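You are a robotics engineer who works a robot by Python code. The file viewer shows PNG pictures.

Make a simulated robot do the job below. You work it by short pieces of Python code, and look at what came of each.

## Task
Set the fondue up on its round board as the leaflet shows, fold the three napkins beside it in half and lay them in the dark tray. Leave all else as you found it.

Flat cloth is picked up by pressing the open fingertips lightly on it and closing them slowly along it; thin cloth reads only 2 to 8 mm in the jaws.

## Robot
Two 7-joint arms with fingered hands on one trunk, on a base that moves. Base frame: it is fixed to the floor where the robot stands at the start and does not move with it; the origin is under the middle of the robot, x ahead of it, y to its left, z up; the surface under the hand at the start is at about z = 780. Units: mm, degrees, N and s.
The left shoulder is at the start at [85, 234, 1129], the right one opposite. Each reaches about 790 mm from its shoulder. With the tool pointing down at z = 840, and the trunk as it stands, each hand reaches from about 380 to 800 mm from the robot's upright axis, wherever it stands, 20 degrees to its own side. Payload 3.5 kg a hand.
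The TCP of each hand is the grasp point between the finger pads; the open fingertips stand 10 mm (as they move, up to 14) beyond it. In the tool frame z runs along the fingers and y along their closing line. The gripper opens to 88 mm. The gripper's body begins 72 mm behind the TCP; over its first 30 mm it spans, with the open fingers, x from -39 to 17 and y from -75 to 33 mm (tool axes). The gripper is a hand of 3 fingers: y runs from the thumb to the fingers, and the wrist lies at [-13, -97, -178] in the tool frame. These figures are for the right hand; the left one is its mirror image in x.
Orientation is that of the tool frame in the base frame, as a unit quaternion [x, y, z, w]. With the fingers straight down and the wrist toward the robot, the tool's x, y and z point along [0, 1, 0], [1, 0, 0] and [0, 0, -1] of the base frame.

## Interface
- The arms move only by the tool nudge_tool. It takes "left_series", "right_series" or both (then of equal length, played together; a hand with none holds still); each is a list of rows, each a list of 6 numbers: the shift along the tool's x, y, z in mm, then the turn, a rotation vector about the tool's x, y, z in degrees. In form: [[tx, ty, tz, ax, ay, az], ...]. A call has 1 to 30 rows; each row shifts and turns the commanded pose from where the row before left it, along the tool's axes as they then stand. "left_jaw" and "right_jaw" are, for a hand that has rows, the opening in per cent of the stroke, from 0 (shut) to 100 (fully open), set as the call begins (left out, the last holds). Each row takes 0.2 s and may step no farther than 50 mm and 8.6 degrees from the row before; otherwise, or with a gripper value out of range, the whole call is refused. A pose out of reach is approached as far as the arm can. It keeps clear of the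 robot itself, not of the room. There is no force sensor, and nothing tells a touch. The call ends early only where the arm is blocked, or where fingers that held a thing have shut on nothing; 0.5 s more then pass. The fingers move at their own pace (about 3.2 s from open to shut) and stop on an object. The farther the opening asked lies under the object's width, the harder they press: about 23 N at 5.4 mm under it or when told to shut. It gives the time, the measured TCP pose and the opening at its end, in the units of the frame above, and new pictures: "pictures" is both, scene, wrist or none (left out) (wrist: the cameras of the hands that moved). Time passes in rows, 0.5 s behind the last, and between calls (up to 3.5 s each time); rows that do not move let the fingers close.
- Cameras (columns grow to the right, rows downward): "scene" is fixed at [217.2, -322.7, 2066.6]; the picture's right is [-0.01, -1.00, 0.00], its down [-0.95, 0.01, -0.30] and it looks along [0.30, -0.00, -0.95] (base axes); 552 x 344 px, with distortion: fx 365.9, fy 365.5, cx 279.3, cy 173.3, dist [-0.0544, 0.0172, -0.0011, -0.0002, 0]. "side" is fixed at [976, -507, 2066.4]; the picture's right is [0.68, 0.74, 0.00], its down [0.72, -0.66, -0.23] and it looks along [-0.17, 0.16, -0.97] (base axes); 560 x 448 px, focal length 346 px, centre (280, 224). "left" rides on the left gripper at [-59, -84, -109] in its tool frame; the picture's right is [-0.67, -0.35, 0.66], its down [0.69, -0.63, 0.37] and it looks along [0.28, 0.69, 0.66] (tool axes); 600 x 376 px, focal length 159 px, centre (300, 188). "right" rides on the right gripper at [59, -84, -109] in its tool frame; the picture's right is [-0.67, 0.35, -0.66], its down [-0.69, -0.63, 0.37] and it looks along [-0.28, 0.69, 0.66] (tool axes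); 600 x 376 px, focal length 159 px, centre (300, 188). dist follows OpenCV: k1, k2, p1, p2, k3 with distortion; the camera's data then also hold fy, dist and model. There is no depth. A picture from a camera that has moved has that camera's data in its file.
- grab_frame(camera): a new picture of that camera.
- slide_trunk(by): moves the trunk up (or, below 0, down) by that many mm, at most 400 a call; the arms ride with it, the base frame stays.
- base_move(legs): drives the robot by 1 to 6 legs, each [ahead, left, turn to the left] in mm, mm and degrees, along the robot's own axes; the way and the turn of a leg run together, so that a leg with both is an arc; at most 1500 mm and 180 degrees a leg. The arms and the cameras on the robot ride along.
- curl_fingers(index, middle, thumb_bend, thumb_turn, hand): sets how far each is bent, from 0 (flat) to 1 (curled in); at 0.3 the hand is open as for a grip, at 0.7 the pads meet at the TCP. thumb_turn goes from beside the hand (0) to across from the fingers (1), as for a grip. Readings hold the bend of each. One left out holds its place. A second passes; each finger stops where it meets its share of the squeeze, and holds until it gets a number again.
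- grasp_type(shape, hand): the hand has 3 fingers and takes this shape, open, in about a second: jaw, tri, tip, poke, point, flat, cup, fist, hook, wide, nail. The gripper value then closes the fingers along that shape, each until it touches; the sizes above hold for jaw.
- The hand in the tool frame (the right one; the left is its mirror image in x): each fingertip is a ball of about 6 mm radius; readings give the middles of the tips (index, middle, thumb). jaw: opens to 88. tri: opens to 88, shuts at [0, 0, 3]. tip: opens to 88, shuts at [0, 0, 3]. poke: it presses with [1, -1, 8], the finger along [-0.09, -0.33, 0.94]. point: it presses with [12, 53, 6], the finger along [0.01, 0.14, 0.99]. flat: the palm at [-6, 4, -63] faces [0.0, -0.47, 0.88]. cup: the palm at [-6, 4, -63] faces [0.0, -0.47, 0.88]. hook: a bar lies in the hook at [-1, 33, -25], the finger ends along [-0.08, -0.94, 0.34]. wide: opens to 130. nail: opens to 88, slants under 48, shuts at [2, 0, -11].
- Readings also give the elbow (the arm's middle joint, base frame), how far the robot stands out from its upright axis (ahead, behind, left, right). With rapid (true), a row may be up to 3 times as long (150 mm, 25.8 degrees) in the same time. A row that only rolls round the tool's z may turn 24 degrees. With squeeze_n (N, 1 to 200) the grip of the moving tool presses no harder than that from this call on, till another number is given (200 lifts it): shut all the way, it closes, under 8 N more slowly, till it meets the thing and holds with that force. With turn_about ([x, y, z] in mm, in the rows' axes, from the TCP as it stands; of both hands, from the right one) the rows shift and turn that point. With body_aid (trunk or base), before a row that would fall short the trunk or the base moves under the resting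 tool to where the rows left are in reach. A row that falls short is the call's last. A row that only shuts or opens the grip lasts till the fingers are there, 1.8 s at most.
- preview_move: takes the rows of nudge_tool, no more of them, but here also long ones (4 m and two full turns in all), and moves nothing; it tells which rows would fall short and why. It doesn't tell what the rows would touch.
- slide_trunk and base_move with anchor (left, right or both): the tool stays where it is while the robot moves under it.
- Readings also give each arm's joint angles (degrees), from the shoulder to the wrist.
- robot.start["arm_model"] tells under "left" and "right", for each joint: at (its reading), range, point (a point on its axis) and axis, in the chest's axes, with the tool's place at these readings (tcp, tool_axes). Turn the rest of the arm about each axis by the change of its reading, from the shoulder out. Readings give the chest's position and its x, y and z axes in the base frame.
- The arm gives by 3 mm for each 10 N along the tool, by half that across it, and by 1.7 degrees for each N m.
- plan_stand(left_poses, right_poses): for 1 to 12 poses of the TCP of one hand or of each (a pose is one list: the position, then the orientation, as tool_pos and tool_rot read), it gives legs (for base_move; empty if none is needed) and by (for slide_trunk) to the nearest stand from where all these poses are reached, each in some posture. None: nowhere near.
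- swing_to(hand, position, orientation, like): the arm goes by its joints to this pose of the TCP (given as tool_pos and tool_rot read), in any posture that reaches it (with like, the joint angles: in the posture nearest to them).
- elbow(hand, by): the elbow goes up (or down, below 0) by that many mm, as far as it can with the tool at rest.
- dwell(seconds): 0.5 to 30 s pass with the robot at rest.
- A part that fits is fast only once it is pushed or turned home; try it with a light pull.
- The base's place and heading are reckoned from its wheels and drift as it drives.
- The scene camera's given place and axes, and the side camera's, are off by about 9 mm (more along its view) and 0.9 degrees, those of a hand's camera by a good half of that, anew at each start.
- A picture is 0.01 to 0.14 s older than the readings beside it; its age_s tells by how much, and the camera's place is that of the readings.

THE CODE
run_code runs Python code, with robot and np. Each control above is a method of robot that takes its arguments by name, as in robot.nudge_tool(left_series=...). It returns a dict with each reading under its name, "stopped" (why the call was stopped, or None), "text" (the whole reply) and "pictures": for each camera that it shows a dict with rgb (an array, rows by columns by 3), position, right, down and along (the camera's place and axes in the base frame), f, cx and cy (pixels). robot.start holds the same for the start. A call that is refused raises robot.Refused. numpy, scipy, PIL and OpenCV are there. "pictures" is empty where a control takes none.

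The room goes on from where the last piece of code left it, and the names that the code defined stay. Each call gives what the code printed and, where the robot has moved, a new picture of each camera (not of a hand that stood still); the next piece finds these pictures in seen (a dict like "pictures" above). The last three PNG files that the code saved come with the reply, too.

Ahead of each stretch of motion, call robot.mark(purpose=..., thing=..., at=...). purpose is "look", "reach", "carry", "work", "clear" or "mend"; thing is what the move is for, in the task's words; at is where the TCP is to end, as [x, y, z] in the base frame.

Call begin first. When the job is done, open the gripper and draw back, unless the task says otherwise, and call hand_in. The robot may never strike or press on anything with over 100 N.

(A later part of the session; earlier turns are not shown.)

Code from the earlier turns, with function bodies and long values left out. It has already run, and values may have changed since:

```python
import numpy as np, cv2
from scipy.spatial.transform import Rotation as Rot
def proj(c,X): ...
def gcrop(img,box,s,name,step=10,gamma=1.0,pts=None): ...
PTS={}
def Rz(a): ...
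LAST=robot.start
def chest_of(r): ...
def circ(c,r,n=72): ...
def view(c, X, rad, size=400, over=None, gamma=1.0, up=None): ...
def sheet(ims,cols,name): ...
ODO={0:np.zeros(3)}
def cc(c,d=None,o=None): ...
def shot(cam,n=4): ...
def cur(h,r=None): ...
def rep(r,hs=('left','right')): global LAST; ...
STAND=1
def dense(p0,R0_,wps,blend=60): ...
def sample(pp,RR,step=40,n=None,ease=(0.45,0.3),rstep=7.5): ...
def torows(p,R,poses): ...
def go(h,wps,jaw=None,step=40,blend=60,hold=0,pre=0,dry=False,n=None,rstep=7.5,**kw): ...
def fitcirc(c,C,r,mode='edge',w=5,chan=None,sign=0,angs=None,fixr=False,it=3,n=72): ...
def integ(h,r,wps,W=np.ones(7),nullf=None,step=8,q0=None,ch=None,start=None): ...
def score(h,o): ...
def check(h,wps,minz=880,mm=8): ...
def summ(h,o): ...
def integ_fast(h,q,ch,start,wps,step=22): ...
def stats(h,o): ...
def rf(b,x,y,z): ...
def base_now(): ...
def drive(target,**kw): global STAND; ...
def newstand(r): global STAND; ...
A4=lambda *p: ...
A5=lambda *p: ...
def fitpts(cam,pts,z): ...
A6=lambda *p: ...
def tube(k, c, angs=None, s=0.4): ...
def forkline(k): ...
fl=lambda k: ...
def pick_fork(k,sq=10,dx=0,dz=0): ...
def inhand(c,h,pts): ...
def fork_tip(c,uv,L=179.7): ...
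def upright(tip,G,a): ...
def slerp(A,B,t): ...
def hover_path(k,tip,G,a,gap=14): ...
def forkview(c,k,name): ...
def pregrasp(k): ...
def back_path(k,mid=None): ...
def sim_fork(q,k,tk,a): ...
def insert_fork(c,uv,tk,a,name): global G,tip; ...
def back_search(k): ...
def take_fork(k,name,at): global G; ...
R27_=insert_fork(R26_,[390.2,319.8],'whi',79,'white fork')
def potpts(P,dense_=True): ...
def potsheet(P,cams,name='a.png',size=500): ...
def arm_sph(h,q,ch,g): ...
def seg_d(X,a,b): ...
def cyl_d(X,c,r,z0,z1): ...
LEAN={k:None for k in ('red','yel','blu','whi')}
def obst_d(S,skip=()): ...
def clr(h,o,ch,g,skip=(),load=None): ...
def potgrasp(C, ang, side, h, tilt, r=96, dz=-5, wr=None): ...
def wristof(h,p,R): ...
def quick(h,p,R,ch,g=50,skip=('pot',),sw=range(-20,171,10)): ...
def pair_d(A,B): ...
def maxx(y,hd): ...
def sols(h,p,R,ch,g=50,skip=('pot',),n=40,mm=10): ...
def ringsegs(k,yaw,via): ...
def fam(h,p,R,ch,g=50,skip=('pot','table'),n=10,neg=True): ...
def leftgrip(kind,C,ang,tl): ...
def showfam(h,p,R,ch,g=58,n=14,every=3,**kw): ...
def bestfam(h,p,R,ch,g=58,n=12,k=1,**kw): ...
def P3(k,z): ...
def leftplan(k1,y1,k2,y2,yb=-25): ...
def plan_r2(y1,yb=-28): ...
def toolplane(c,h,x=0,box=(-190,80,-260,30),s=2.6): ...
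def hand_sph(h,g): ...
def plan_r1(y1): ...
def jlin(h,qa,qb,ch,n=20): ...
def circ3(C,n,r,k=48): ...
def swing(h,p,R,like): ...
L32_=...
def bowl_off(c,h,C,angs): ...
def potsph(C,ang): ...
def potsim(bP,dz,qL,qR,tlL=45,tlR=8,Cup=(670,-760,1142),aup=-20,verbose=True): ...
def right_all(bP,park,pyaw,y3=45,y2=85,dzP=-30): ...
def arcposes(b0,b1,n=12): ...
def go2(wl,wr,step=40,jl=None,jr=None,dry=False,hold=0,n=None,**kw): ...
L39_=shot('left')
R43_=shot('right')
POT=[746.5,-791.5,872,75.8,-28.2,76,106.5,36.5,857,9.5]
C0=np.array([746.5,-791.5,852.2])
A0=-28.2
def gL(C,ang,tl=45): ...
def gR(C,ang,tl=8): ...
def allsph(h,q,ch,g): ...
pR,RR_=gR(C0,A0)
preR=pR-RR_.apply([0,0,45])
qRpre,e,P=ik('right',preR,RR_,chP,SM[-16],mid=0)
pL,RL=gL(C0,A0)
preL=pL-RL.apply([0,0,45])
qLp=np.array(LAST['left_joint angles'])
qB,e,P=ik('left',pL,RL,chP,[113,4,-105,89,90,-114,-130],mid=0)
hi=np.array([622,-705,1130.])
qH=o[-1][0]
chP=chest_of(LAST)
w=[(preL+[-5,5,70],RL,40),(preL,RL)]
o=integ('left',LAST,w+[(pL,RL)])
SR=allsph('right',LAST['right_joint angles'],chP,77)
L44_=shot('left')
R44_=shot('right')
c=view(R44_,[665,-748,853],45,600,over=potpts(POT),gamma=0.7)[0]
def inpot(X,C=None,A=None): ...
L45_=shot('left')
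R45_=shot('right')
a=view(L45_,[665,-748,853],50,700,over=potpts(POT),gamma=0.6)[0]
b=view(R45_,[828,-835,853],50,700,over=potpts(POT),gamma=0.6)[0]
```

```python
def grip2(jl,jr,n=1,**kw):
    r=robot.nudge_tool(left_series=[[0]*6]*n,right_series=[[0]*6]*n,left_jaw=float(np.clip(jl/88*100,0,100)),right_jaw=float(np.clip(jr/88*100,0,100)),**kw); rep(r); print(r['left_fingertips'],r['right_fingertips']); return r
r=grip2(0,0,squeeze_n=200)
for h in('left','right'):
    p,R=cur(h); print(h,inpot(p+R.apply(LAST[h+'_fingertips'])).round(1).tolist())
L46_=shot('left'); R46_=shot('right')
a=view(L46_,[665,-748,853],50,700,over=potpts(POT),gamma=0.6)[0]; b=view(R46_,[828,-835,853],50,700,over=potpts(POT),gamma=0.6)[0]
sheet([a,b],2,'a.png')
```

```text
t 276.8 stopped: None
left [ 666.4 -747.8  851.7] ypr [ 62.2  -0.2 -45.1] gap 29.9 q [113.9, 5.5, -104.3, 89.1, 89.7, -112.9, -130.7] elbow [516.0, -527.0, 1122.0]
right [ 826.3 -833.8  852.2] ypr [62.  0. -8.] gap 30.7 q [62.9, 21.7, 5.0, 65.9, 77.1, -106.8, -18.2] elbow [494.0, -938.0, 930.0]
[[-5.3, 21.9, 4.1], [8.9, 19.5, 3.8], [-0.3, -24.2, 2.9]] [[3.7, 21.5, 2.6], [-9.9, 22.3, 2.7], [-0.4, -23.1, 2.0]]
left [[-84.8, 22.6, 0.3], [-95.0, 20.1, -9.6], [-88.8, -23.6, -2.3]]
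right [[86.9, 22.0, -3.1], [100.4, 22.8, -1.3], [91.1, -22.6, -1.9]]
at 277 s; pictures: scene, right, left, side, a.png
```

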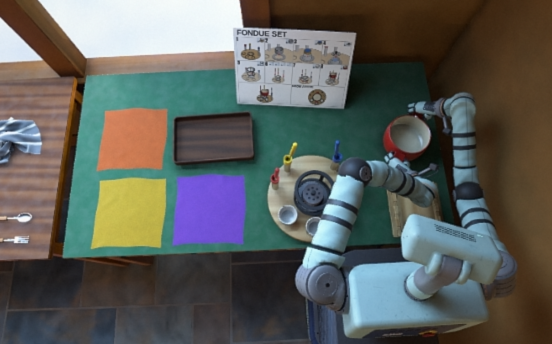

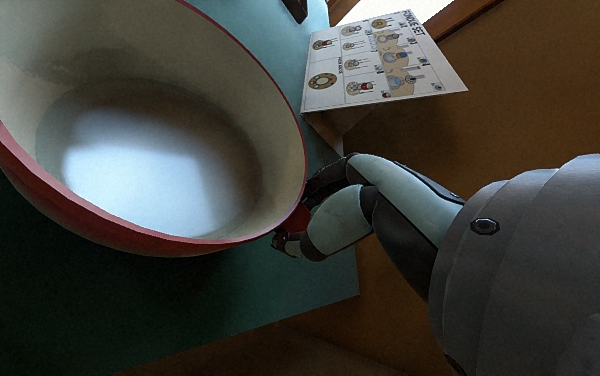

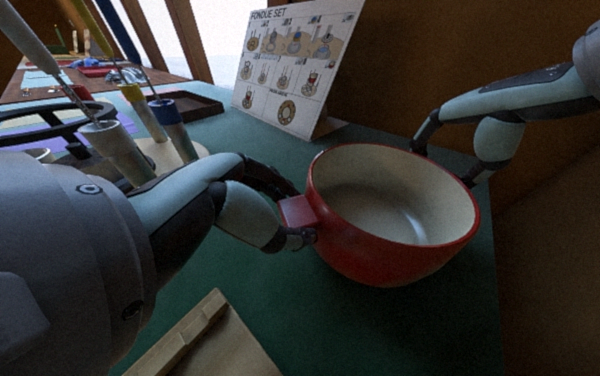

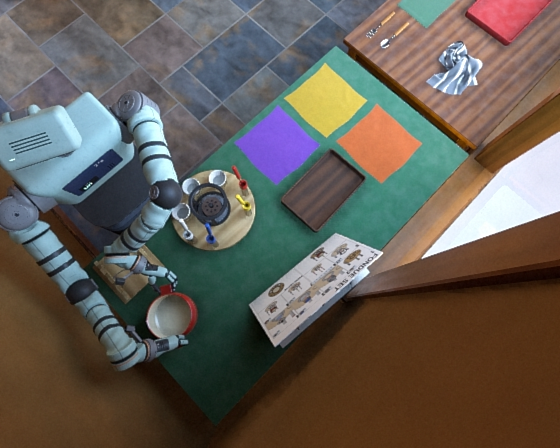

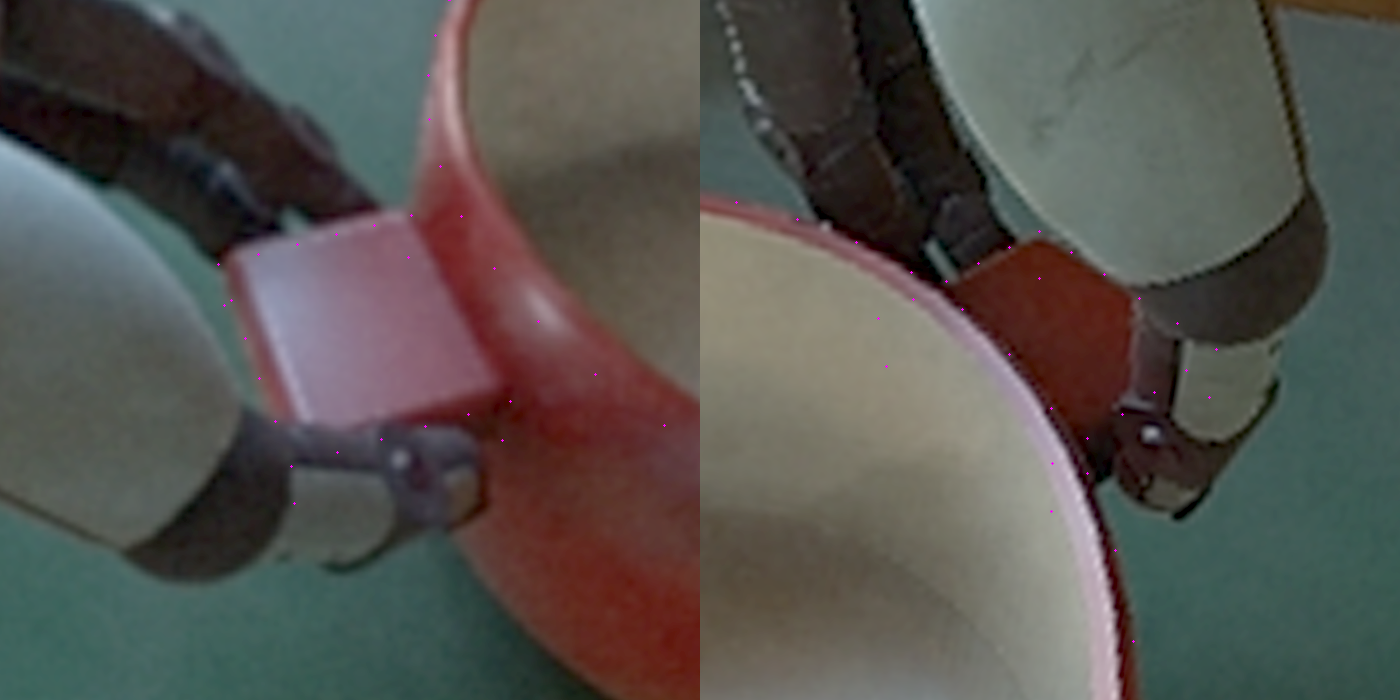

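```python
REL={h:(Rz(-A0).apply(cur(h)[0]-C0),Rz(-A0)*cur(h)[1]) for h in('left','right')}
def potnow():
    l,r_=cur('left')[0],cur('right')[0]; d=r_-l; d0=REL['right'][0]-REL['left'][0]
    a=np.degrees(np.arctan2(d[1],d[0])-np.arctan2(d0[1],d0[0])); C=(l+r_)/2-Rz(a).apply((REL['right'][0]+REL['left'][0])/2)
    return C,a,np.linalg.norm(d)-np.linalg.norm(d0),d[2]-d0[2]
def potplan(wps,step=25,rstep=2.5):
    C,a,_,_=potnow(); pp,RR=dense(C,Rz(a),[(np.array(w[0],float),Rz(w[1]))+tuple(w[2:]) for w in wps],60); poses=sample(pp,RR,step,None,(0.4,0.3),rstep); rows={}; HP={}
    for h in('left','right'):
        p,R=cur(h); e=p-(C+Rz(a).apply(REL[h][0])); eR=R*(Rz(a)*REL[h][1]).inv(); n=len(poses)
        HP[h]=[(P+Q.apply(REL[h][0])+e*(1-(i+1)/n),Rot.from_rotvec(eR.as_rotvec()*(1-(i+1)/n))*Q*REL[h][1]) for i,(P,Q) in enumerate(poses)]; rows[h]=torows(p,R,HP[h])
    return rows,HP,poses
def potgo(wps,step=25,dry=False):
    rows,HP,poses=potplan(wps,step); ch=chest_of(LAST); ok=True
    for h in('left','right'):
        o=integ(h,LAST,[(P,Q,0) for P,Q in HP[h]]); s=score(h,o); c=clr(h,o,ch,36,skip=('pot','table')); print(h,summ(h,o),c); ok&=s[0]>=10 and min(c.values())>=3
    pc={}
    for P,Q in poses:
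        for k,v in obst_d(potsph(P,Q.as_euler('xyz',degrees=True)[2]),skip=('pot','table')).items(): pc[k]=min(pc.get(k,999),round(v))
    print('pot',pc)
    t=robot.preview_move(left_series=rows['left'],right_series=rows['right'])['text']
    if dry or not ok or 'every row' not in t or 'short' in t: print(len(poses),'rows',ok,t); return
    r=robot.nudge_tool(left_series=rows['left'],right_series=rows['right']); rep(r); print(r['left_fingertips'],r['right_fingertips']); print('pot',[np.round(x,1) for x in potnow()]); return r
def potlook(name='a.png'):
    C,a,_,_=potnow(); P=list(POT); P[0],P[1]=C[:2]; P[2]+=C[2]-C0[2]; P[8]+=C[2]-C0[2]; P[4]=a
    l=shot('left'); r_=shot('right')
    sheet([view(l,C+[0,0,-15],125,750,over=potpts(P),gamma=0.6)[0],view(r_,C+Rz(a).apply([40,0,0]),110,750,over=potpts(P),gamma=0.6)[0]],2,name); return l,r_
robot.mark(purpose='carry',thing='pot',at=[628,-435,965])
r=potgo([(C0+[0,0,25],A0)],step=12)
L47_,R47_=potlook()
```

```text
left q [117, 7, -102, 90, 93, -114, -131] elb [517, -525, 1139] | elb min z 1125 y -527..-524 | marg [53, 29, 43, 54, 71, 50, 41] | min|j6| 113 {'fwhi': 40, 'fblu': 100, 'stand': 158, 'fyel': 161}
right q [65, 23, 5, 66, 80, -111, -15] elb [502, -939, 941] | elb min z 932 y -938..-937 | marg [105, 45, 142, 64, 84, 53, 154] | min|j6| 107 {'wall': 74, 'fwhi': 306, 'fblu': 311, 'stand': 376}
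pot {'fred': 416, 'fyel': 360, 'fblu': 194, 'fwhi': 164, 'stand': 243, 'wall': 194, 'leaflet': 999}
t 277.9 stopped: None
left [ 666.3 -748.3  876.9] ypr [ 62.2  -0.2 -45.1] gap 29.0 q [116.8, 7.3, -102.4, 91.2, 92.7, -114.1, -131.0] elbow [515.9, -524.0, 1141.0]
right [ 826.4 -833.9  877.7] ypr [62.   0.2 -8. ] gap 30.2 q [64.9, 22.7, 5.0, 67.3, 79.7, -110.5, -14.4] elbow [500.0, -940.0, 940.0]
[[-5.3, 21.9, 4.1], [8.9, 19.5, 3.8], [-0.3, -24.2, 2.9]] [[3.7, 21.5, 2.6], [-9.9, 22.3, 2.7], [0.0, -25.1, 1.5]]
pot [array([ 746.5, -791.8,  877.6]), np.float64(-28.1), np.float64(-0.0), np.float64(0.3)]
at 278 s; pictures: scene, right, left, side, a.png
```

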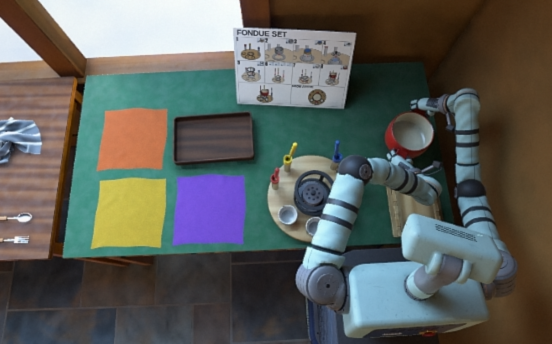

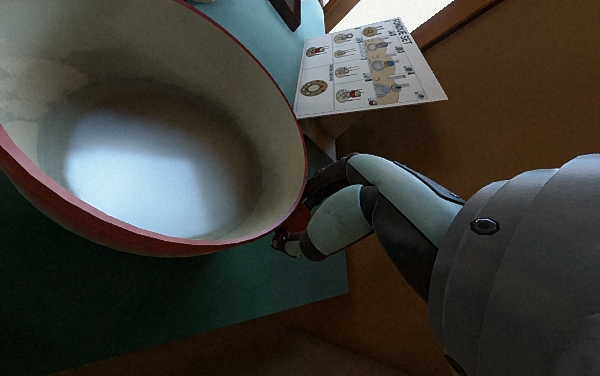

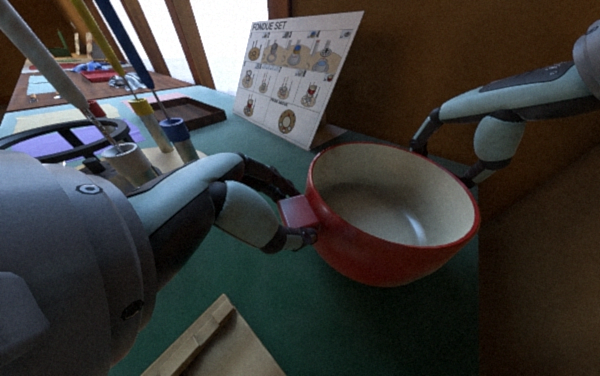

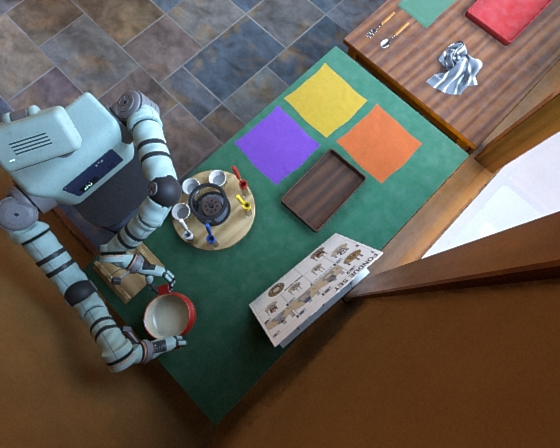

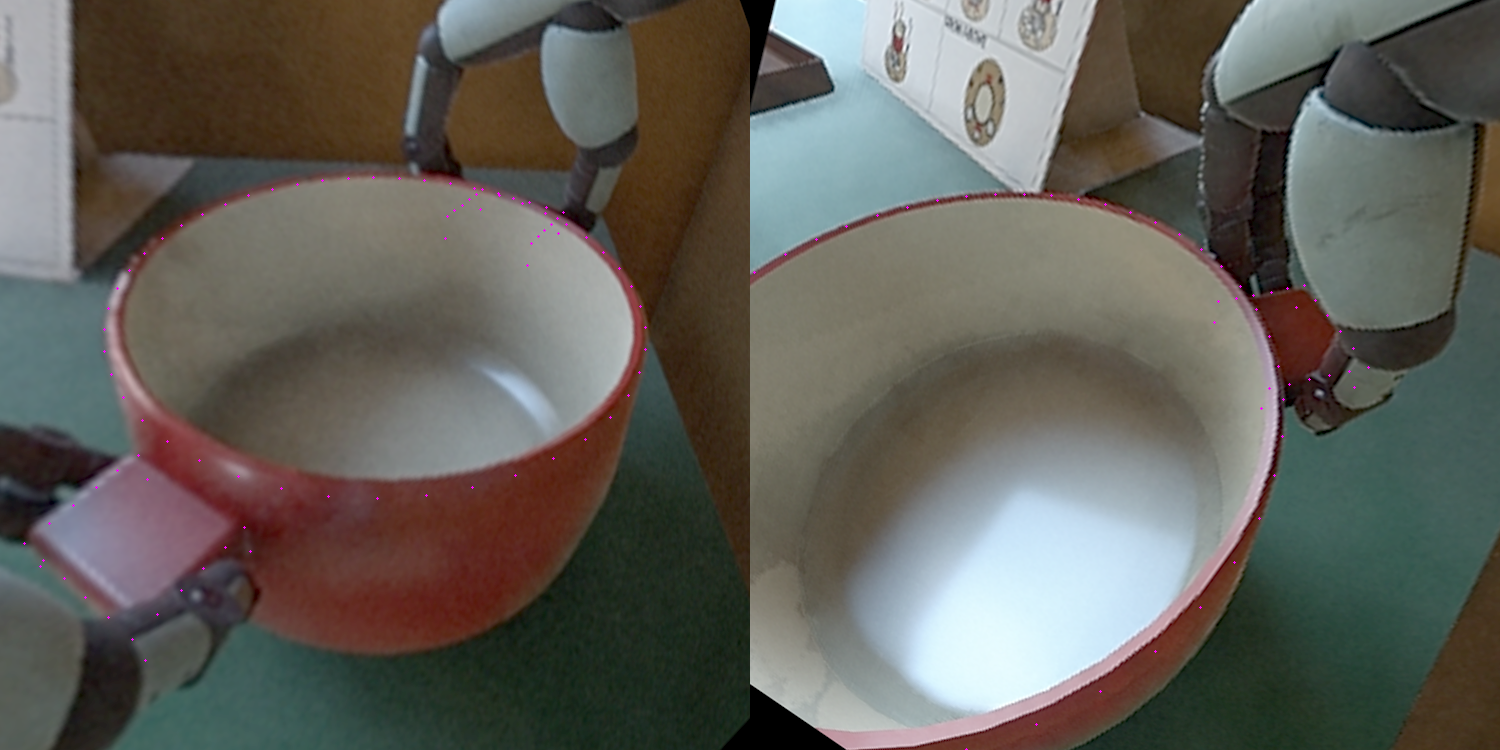

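```python
Cup=np.array([685,-735,1148.]); aup=-20
wp=[([Cup[0]+25,Cup[1]-25,1010],-25,70),(Cup,aup)]
potgo(wp,step=28,dry=True)
b0=base_now(); dh=2.5-aup; rel=Rz(dh).apply([Cup[0]-b0[0],Cup[1]-b0[1],0]); bQ=(537-rel[0],-438.5-rel[1],b0[2]+dh); print(b0,bQ,arcposes(b0,bQ)[1])
```

```text
left q [152, 27, -91, 100, 137, -128, -133] elb [429, -473, 1335] | elb min z 1146 y -524..-473 | marg [18, 31, 45, 40, 27, 36, 39] | min|j6| 115 {'fwhi': 53, 'fblu': 112, 'fyel': 168, 'stand': 177}
right q [96, 31, -6, 64, 118, -141, 22] elb [546, -925, 1111] | elb min z 942 y -939..-925 | marg [74, 46, 141, 62, 46, 23, 150] | min|j6| 112 {'wall': 73, 'fwhi': 276, 'fblu': 278, 'stand': 363}
pot {'fred': 359, 'fyel': 290, 'fblu': 165, 'fwhi': 141, 'stand': 226, 'wall': 197, 'leaflet': 999}
12 rows True every row is in reach
left fingertips at the last pose, as now bent (base frame): [[609.0, -688.0, 1149.0], [599.0, -686.0, 1139.0], [589.0, -729.0, 1146.0]]
right fingertips at the last pose, as now bent (base frame): [[773.0, -748.0, 1144.0], [786.0, -753.0, 1146.0], [760.0, -793.0, 1146.0]]
[ 145.42940819 -650.52629865    1.70454263] (np.float64(6.175087905517216), np.float64(-566.9412023647086), np.float64(24.204542632799757)) [-117.72711841413219, 113.40272244158433, 22.5]
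at 278 s; pictures: scene, side
```

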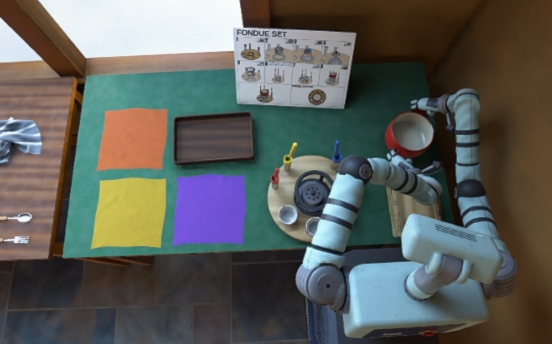

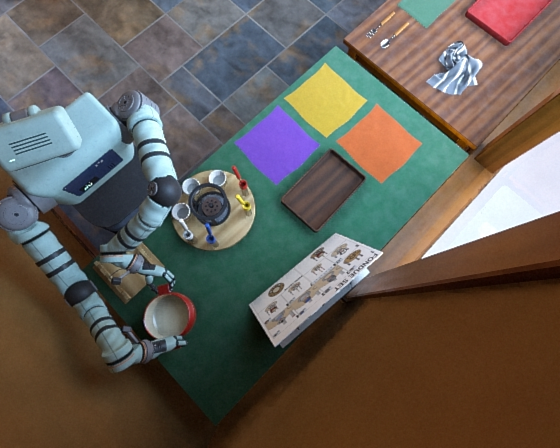

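```python
Cup=np.array([690,-738,1143.]); aup=-20
wp=[([Cup[0]+25,Cup[1]-25,1010],-25,70),(Cup,aup)]
r=potgo(wp,step=24)
L48_,R48_=potlook()
```

```text
left q [151, 26, -91, 100, 136, -128, -133] elb [433, -477, 1331] | elb min z 1146 y -524..-476 | marg [19, 30, 45, 41, 28, 36, 39] | min|j6| 115 {'fwhi': 53, 'fblu': 112, 'fyel': 168, 'stand': 177}
right q [96, 31, -5, 63, 117, -141, 21] elb [546, -924, 1108] | elb min z 942 y -939..-923 | marg [74, 46, 142, 61, 47, 23, 151] | min|j6| 112 {'wall': 73, 'fwhi': 280, 'fblu': 282, 'stand': 367}
pot {'fred': 363, 'fyel': 293, 'fblu': 168, 'fwhi': 145, 'stand': 230, 'wall': 196, 'leaflet': 999}
t 281.2 stopped: None
left [ 603.8 -706.4 1142.3] ypr [ 70.2  -0.4 -45. ] gap 28.7 q [151.1, 26.5, -91.2, 100.5, 135.2, -126.7, -133.7] elbow [429.0, -473.0, 1333.0]
right [ 775.8 -766.6 1143.2] ypr [69.9 -0.1 -7.6] gap 30.2 q [96.3, 30.4, -4.8, 63.2, 115.8, -140.9, 21.3] elbow [544.0, -922.0, 1109.0]
[[-5.3, 21.9, 4.1], [8.9, 19.5, 3.8], [-0.3, -24.2, 2.9]] [[3.7, 21.5, 2.6], [-9.9, 22.3, 2.7], [0.0, -25.1, 1.5]]
pot [array([ 690. , -737.2, 1143. ]), np.float64(-19.2), np.float64(0.7), np.float64(0.4)]
at 281 s; pictures: scene, right, left, side, a.png
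```

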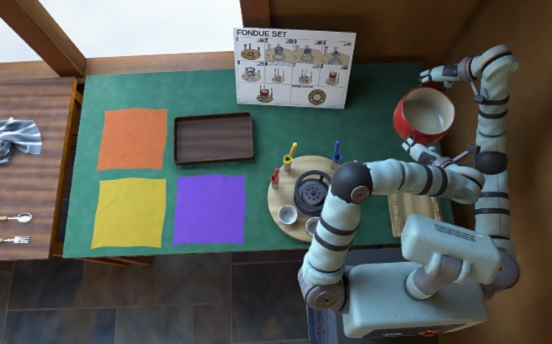

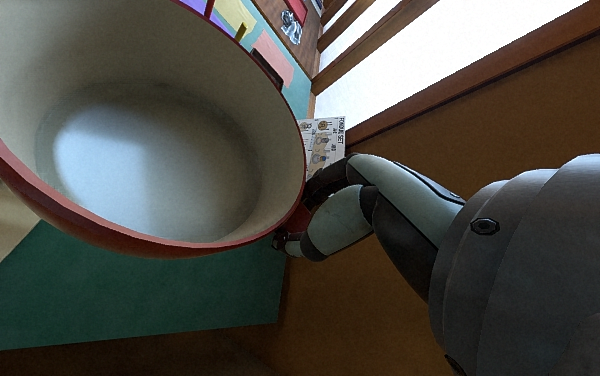

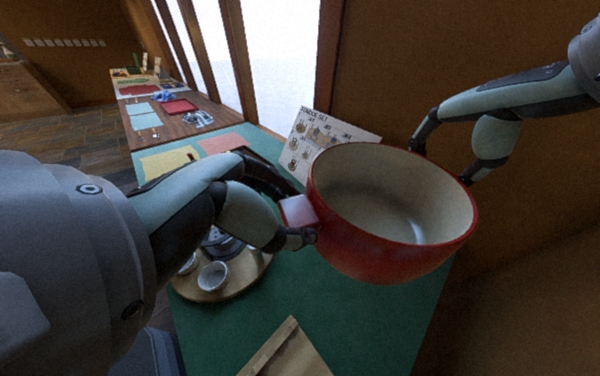

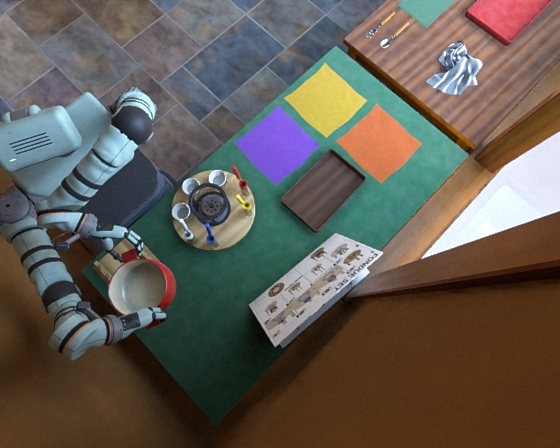

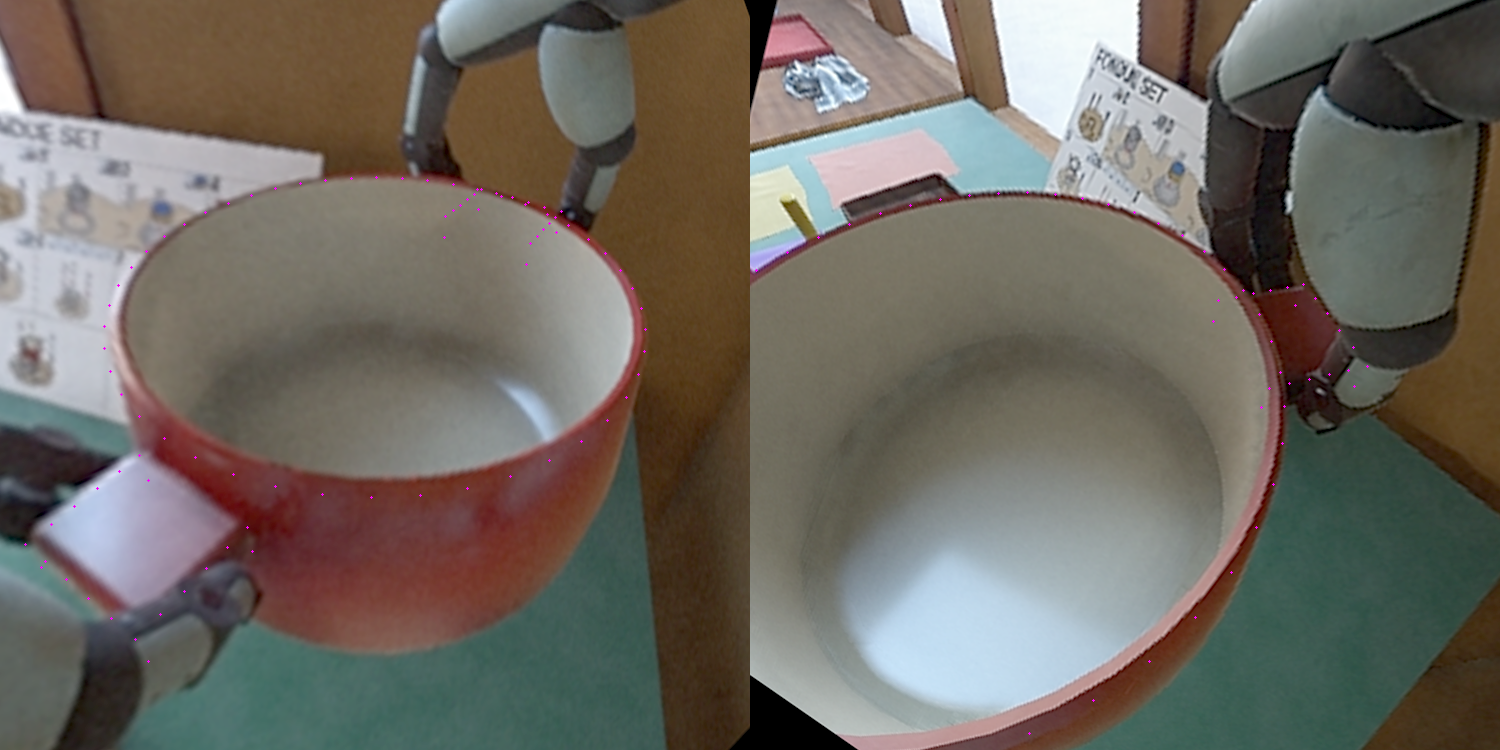

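```python
C,a,_,_=potnow(); b0=base_now(); dh=2.8-(a-0.3); rel=Rz(dh).apply([C[0]-b0[0],C[1]-b0[1],0]); bQ=(537-rel[0],-438.5-rel[1],b0[2]+dh); print(bQ)
r=drive(bQ); print([np.round(x,1) for x in potnow()],r['left_finger_gap'],r['right_finger_gap'])
L49_,R49_=potlook('c.png'); C49_=shot('scene',6); S49_=shot('side',6)
X=np.vstack([circ(P3(k,832.7),33.5,24) for k in('r1','r2','r3')]+[circ(PTS[k],14.5,12) for k in LEAN]+[circ([537,-438.3,900.5],68,48),np.array(list(LEAN.values()))+[0,0,5]])
gcrop(L49_['rgb'],(200,200,500,376),4.5,'a.png',20,0.6,proj(cc(L49_),X))
gcrop(R49_['rgb'],(0,100,400,376),3.5,'b.png',20,0.6,proj(cc(R49_),X))
```

```text
(np.float64(0.3298584665309363), np.float64(-565.3317025814788), np.float64(24.039926903188594))
t 283.3 stopped: None
left [ 445.5 -442.1 1143.1] ypr [ 92.3  -0.  -45.3] gap 28.7 q [151.2, 26.3, -91.4, 100.4, 135.1, -126.8, -133.6] elbow [198.0, -290.0, 1333.0]
right [ 627.7 -433.6 1143.5] ypr [91.9  0.  -7.7] gap 30.2 q [96.2, 29.5, -3.1, 63.1, 115.2, -142.6, 21.9] elbow [472.0, -658.0, 1108.0]
base [-2.5, -557.5, 23.2] [  -2.3 -561.3   23.9]
[array([ 537.1, -438.4, 1143.6]), np.float64(2.7), np.float64(0.8), np.float64(-0.1)] 28.7 30.2
at 283 s; pictures: scene, right, left, side, c.png, a.png, b.png
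```

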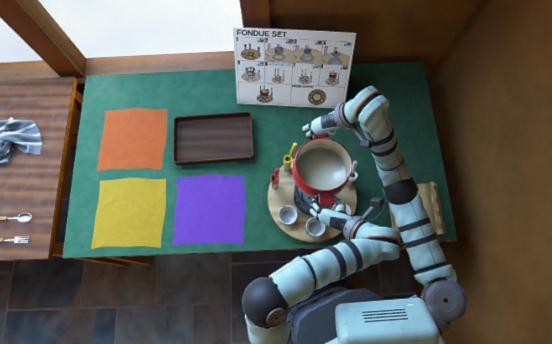

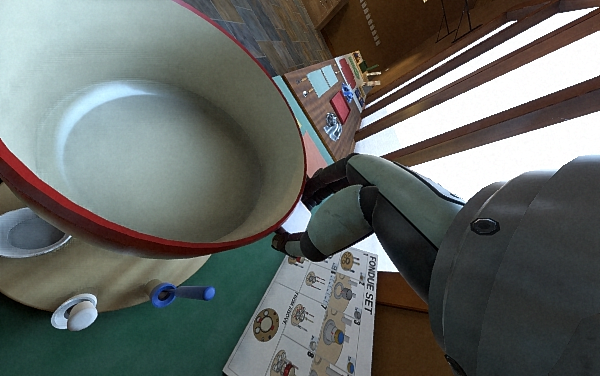

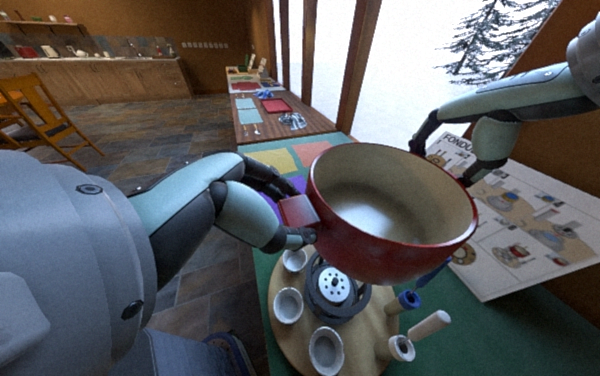

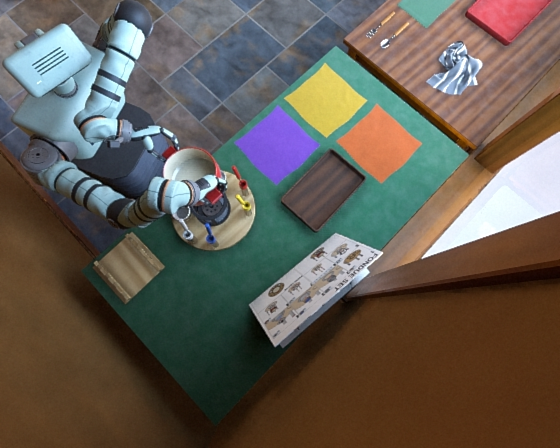

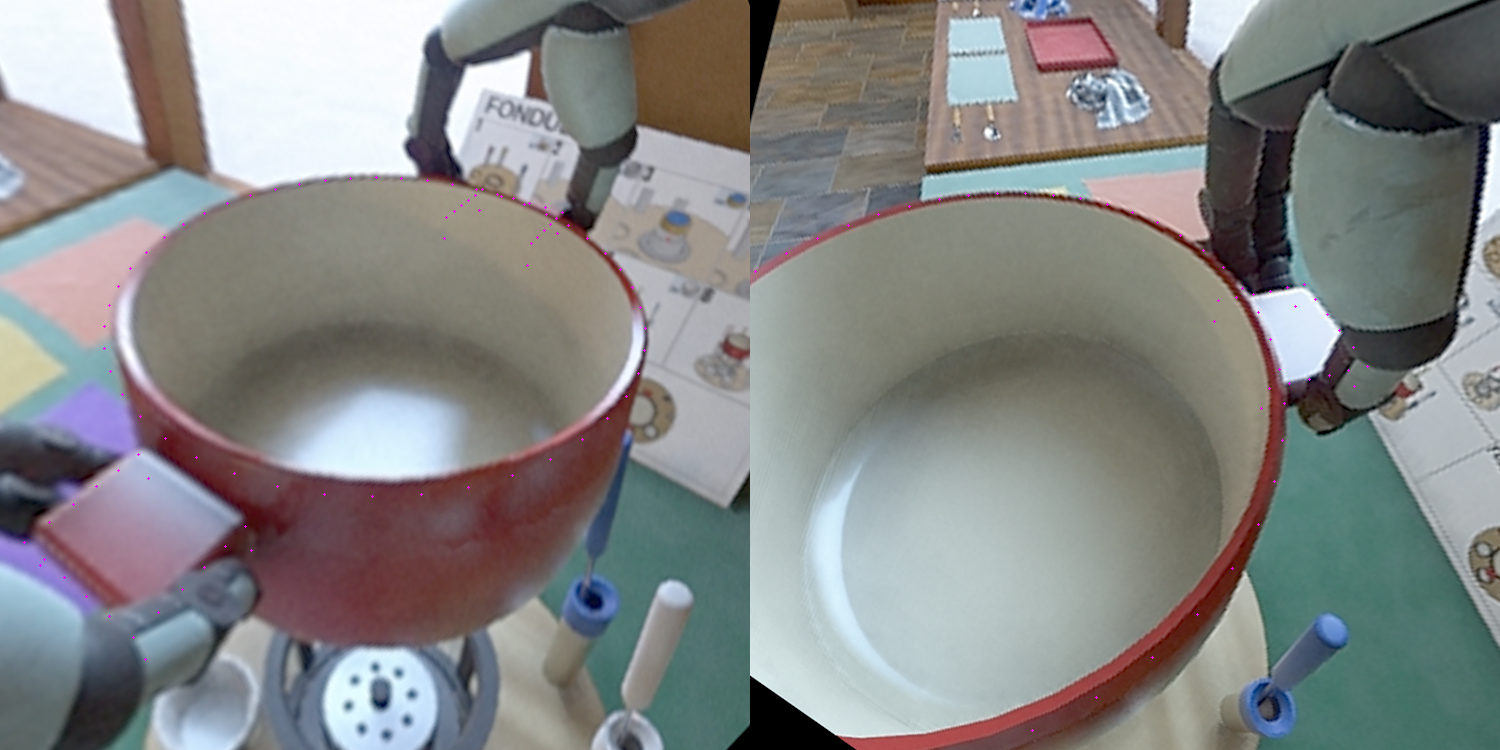

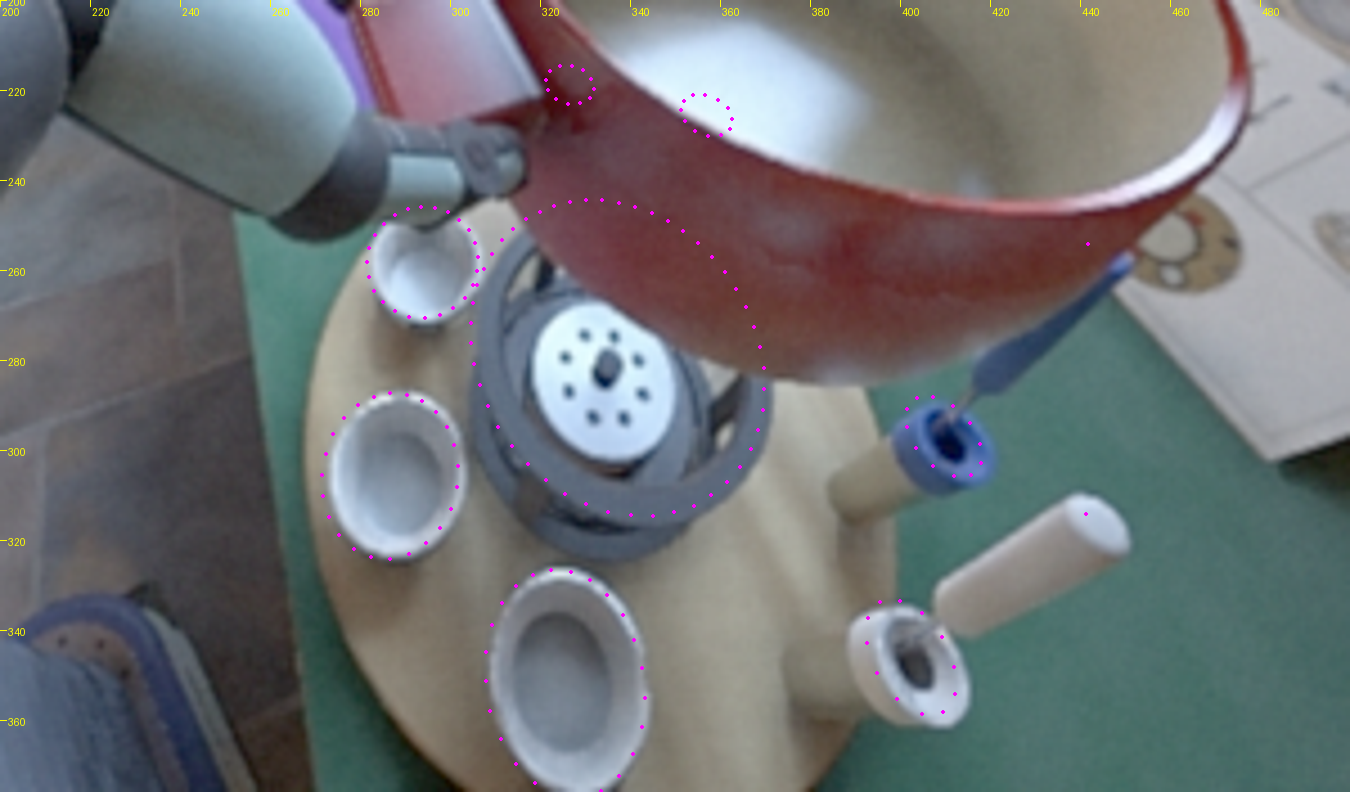

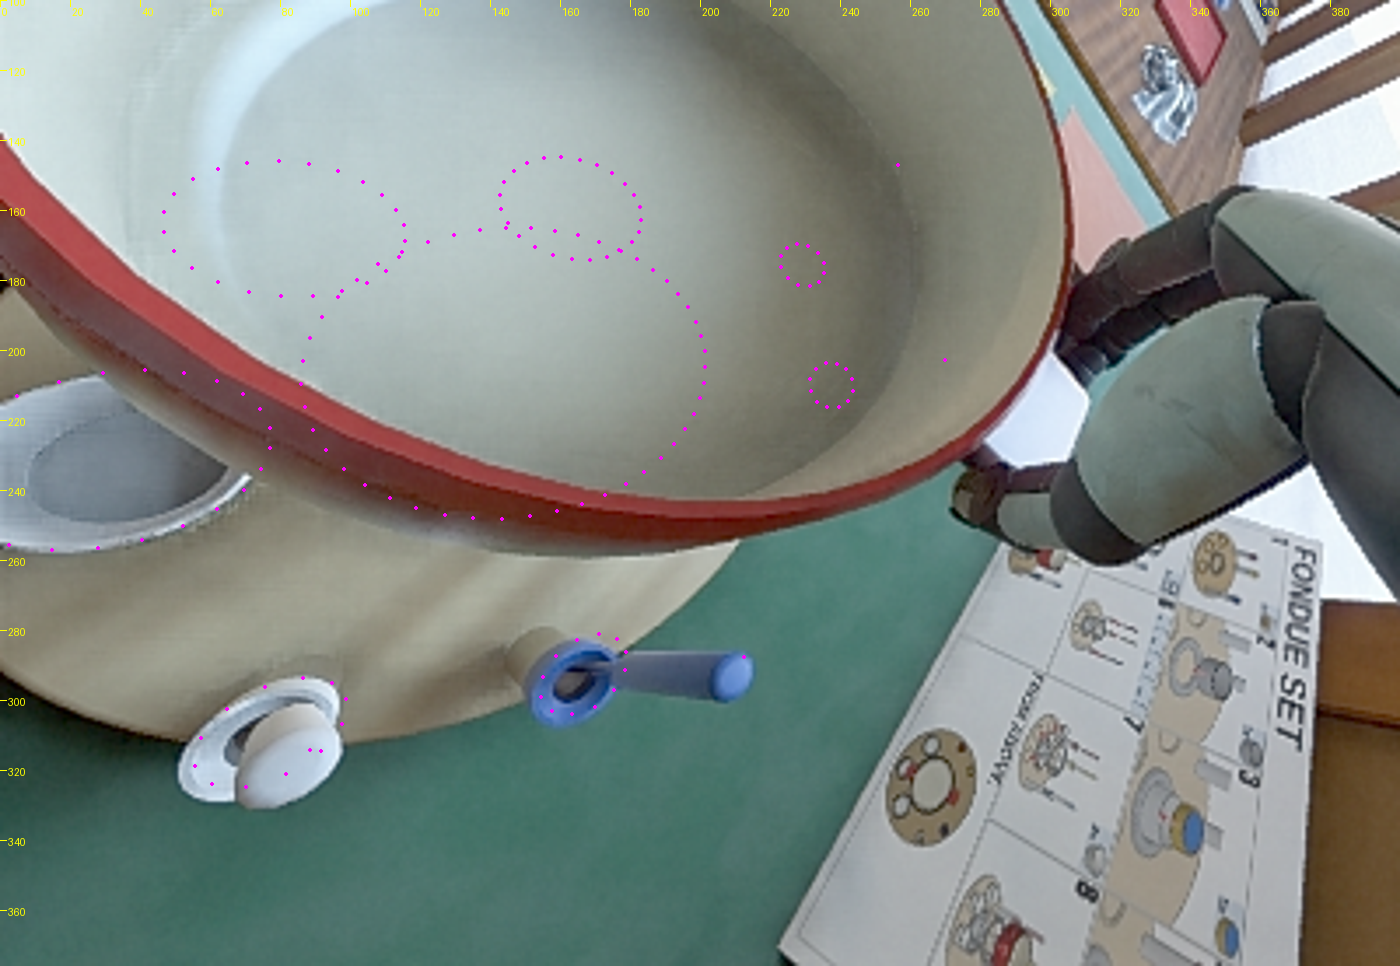

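```python
# reference: ring fitted from earlier pictures
for nm,c,an in (('L39',L39_,np.arange(0,360,5)),('L32',L32_,np.arange(0,110,5)),('R27',R27_,np.arange(-30,100,5))):
    print(nm,fitcirc(c,[537,-438.3,900.5],68,w=3,angs=an if nm!='L39' else np.arange(-100,100,5),fixr=True)[::3])
print('now ring',fitcirc(L49_,[538,-440,900.5],68,w=4,angs=np.r_[np.arange(160,200,4),np.arange(280,335,4)],fixr=True)[::3])
for k in ('blu','whi'):
    for c in (L49_,R49_):
        Cc,rr,uv,qq=fitcirc(c,PTS[k]+[1,-3,0],14.5,w=3,fixr=True,n=36); print(k,c['name'],(Cc-PTS[k]).round(1),qq)
for k in ('r1','r2','r3'):
    Cc,rr,uv,qq=fitcirc(L49_,P3(k,832.7),33.3,w=3.5,fixr=True,n=36); print(k,(Cc-PTS[k]).round(1)[:2],qq, 'L39',(fitcirc(L39_,P3(k,832.7),33.3,w=3.5,fixr=True,n=36)[0]-PTS[k]).round(1)[:2] if k=='r1' else '')
C,a,_,_=potnow()
for c,an in ((L49_,np.arange(150,330,4)),(R49_,np.arange(-60,120,4))):
    for z in (872,873.5):
        Cc,rr,uv,qq=fitcirc(c,[C[0],C[1],C[2]+z-852.2],72,w=3,chan=[1,-1,0],sign=1,n=72); print('pot inner',c['name'],z,(Cc-C).round(1),round(rr,1),qq)
for c in (R43_,R45_,L45_): Cc,rr,uv,qq=fitcirc(c,[746.5,-791.5,872],72,w=3,chan=[1,-1,0],sign=1,n=72); print('ref',c['name'],Cc.round(1),round(rr,1),qq)
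```

```text
L39 (array([ 537.71811379, -437.8849427 ,  900.5       ]), (40, 0.29))
L32 (array([ 534.19643068, -438.75736819,  900.5       ]), (22, 0.24))
R27 (array([ 536.60462708, -440.46398541,  900.5       ]), (26, 0.27))
now ring (array([ 538.86489693, -442.16017175,  900.5       ]), (24, 0.28))
blu left [ 1.6 -2.2  0. ] (36, 0.55)
blu right [ 0.9 -4.3  0. ] (36, 0.33)
whi left [ 2.5 -3.   0. ] (36, 0.41)
whi right [ 0.2 -3.5  0. ] (36, 0.74)
r1 [-0.8 -2.4] (36, 0.56) L39 [-0.8  0.5]
r2 [ 4.2 -0.4] (36, 0.32) L39 
r3 [ 2.4 -0.1] (30, 0.11) L39 
pot inner left 872 [ 2.  -0.4 19.8] 71.7 (71, 0.51)
pot inner left 873.5 [ 0.1 -1.9 21.3] 70.6 (72, 0.59)
pot inner right 872 [ 0.1 -0.3 19.8] 72.4 (51, 0.13)
pot inner right 873.5 [ 0.5 -1.7 21.3] 71.1 (51, 0.12)
ref right [ 746.1 -791.8  872. ] 71.7 (72, 0.1)
ref right [ 746.1 -792.1  872. ] 71.5 (52, 0.1)
ref left [ 747.6 -792.6  872. ] 71.9 (72, 0.28)
at 283 s; pictures: none, as the robot has not moved
```

```python
ODO[STAND]=ODO[STAND]+np.array([-1.3,3.3,0]); print(potnow())
CT=np.array([536.5,-439.0]); AT=2.6
potgo([([*CT,1100],AT,20),([*CT,985],AT),([*CT,964],AT)],dry=True)
r=potgo([([*CT,1100],AT,20),([*CT,984],AT)],step=22)
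L50_,R50_=potlook('c.png')
X=np.vstack([circ(P3(k,832.7),33.5,24) for k in('r1','r2','r3')]+[circ(PTS[k],14.5,12) for k in LEAN]+[circ([537,-438.7,900.5],68,48),circ([537,-438.7,894],68,48),np.array(list(LEAN.values()))+[0,0,5]])
gcrop(L50_['rgb'],(240,180,540,376),4.5,'a.png',20,0.6,proj(cc(L50_),X))
```

```text
(array([ 535.78373266, -435.07540722, 1143.55      ]), np.float64(2.7296717207886774), np.float64(0.8166716542663437), np.float64(-0.099999999999909))
left q [137, 12, -102, 106, 120, -118, -116] elb [265, -321, 1248] | elb min z 1248 y -321..-292 | marg [19, 35, 45, 38, 29, 38, 39] | min|j6| 118 {'stand': 59, 'fwhi': 142, 'fred': 144, 'fyel': 187}
right q [70, 20, 3, 81, 97, -133, 6] elb [444, -670, 958] | elb min z 957 y -669..-658 | marg [75, 43, 144, 62, 49, 22, 151] | min|j6| 132 {'fwhi': 9, 'fblu': 14, 'fyel': 22, 'stand': 61}
pot {'fred': 44, 'fyel': 39, 'fblu': 38, 'fwhi': 33, 'stand': -14, 'wall': 546, 'leaflet': 290}
9 rows True every row is in reach
left fingertips at the last pose, as now bent (base frame): [[453.0, -425.0, 965.0], [443.0, -428.0, 955.0], [450.0, -472.0, 962.0]]
right fingertips at the last pose, as now bent (base frame): [[624.0, -421.0, 960.0], [638.0, -420.0, 962.0], [630.0, -467.0, 962.0]]
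left q [139, 14, -101, 106, 122, -119, -118] elb [258, -318, 1260] | elb min z 1260 y -317..-292 | marg [19, 37, 46, 38, 29, 38, 39] | min|j6| 118 {'stand': 78, 'fwhi': 142, 'fred': 144, 'fyel': 187}
right q [72, 22, 2, 80, 100, -134, 9] elb [450, -669, 972] | elb min z 971 y -669..-658 | marg [75, 45, 144, 62, 49, 22, 151] | min|j6| 134 {'fblu': 15, 'fwhi': 20, 'fyel': 22, 'stand': 81}
pot {'fred': 43, 'fyel': 40, 'fblu': 38, 'fwhi': 33, 'stand': 6, 'wall': 546, 'leaflet': 293}
t 285.6 stopped: None
left [ 445.3 -443.4  983.3] ypr [ 92.9  -0.2 -45.3] gap 28.7 q [139.2, 14.2, -100.7, 106.9, 120.8, -118.5, -117.5] elbow [256.0, -318.0, 1261.0]
right [ 626.4 -435.3  984. ] ypr [92.6  0.1 -8. ] gap 29.3 q [72.0, 21.7, 2.1, 80.7, 99.8, -133.9, 10.1] elbow [449.0, -672.0, 971.0]
[[-5.3, 21.9, 4.1], [10.4, 19.8, 3.9], [1.5, -23.9, 2.3]] [[5.8, 22.4, 4.3], [-9.9, 22.3, 2.7], [-0.5, -25.2, 2.1]]
pot [array([ 536.3, -439.9,  983.9]), np.float64(2.6), np.float64(-0.4), np.float64(0.2)]
at 286 s; pictures: scene, right, left, side, c.png, a.png
```

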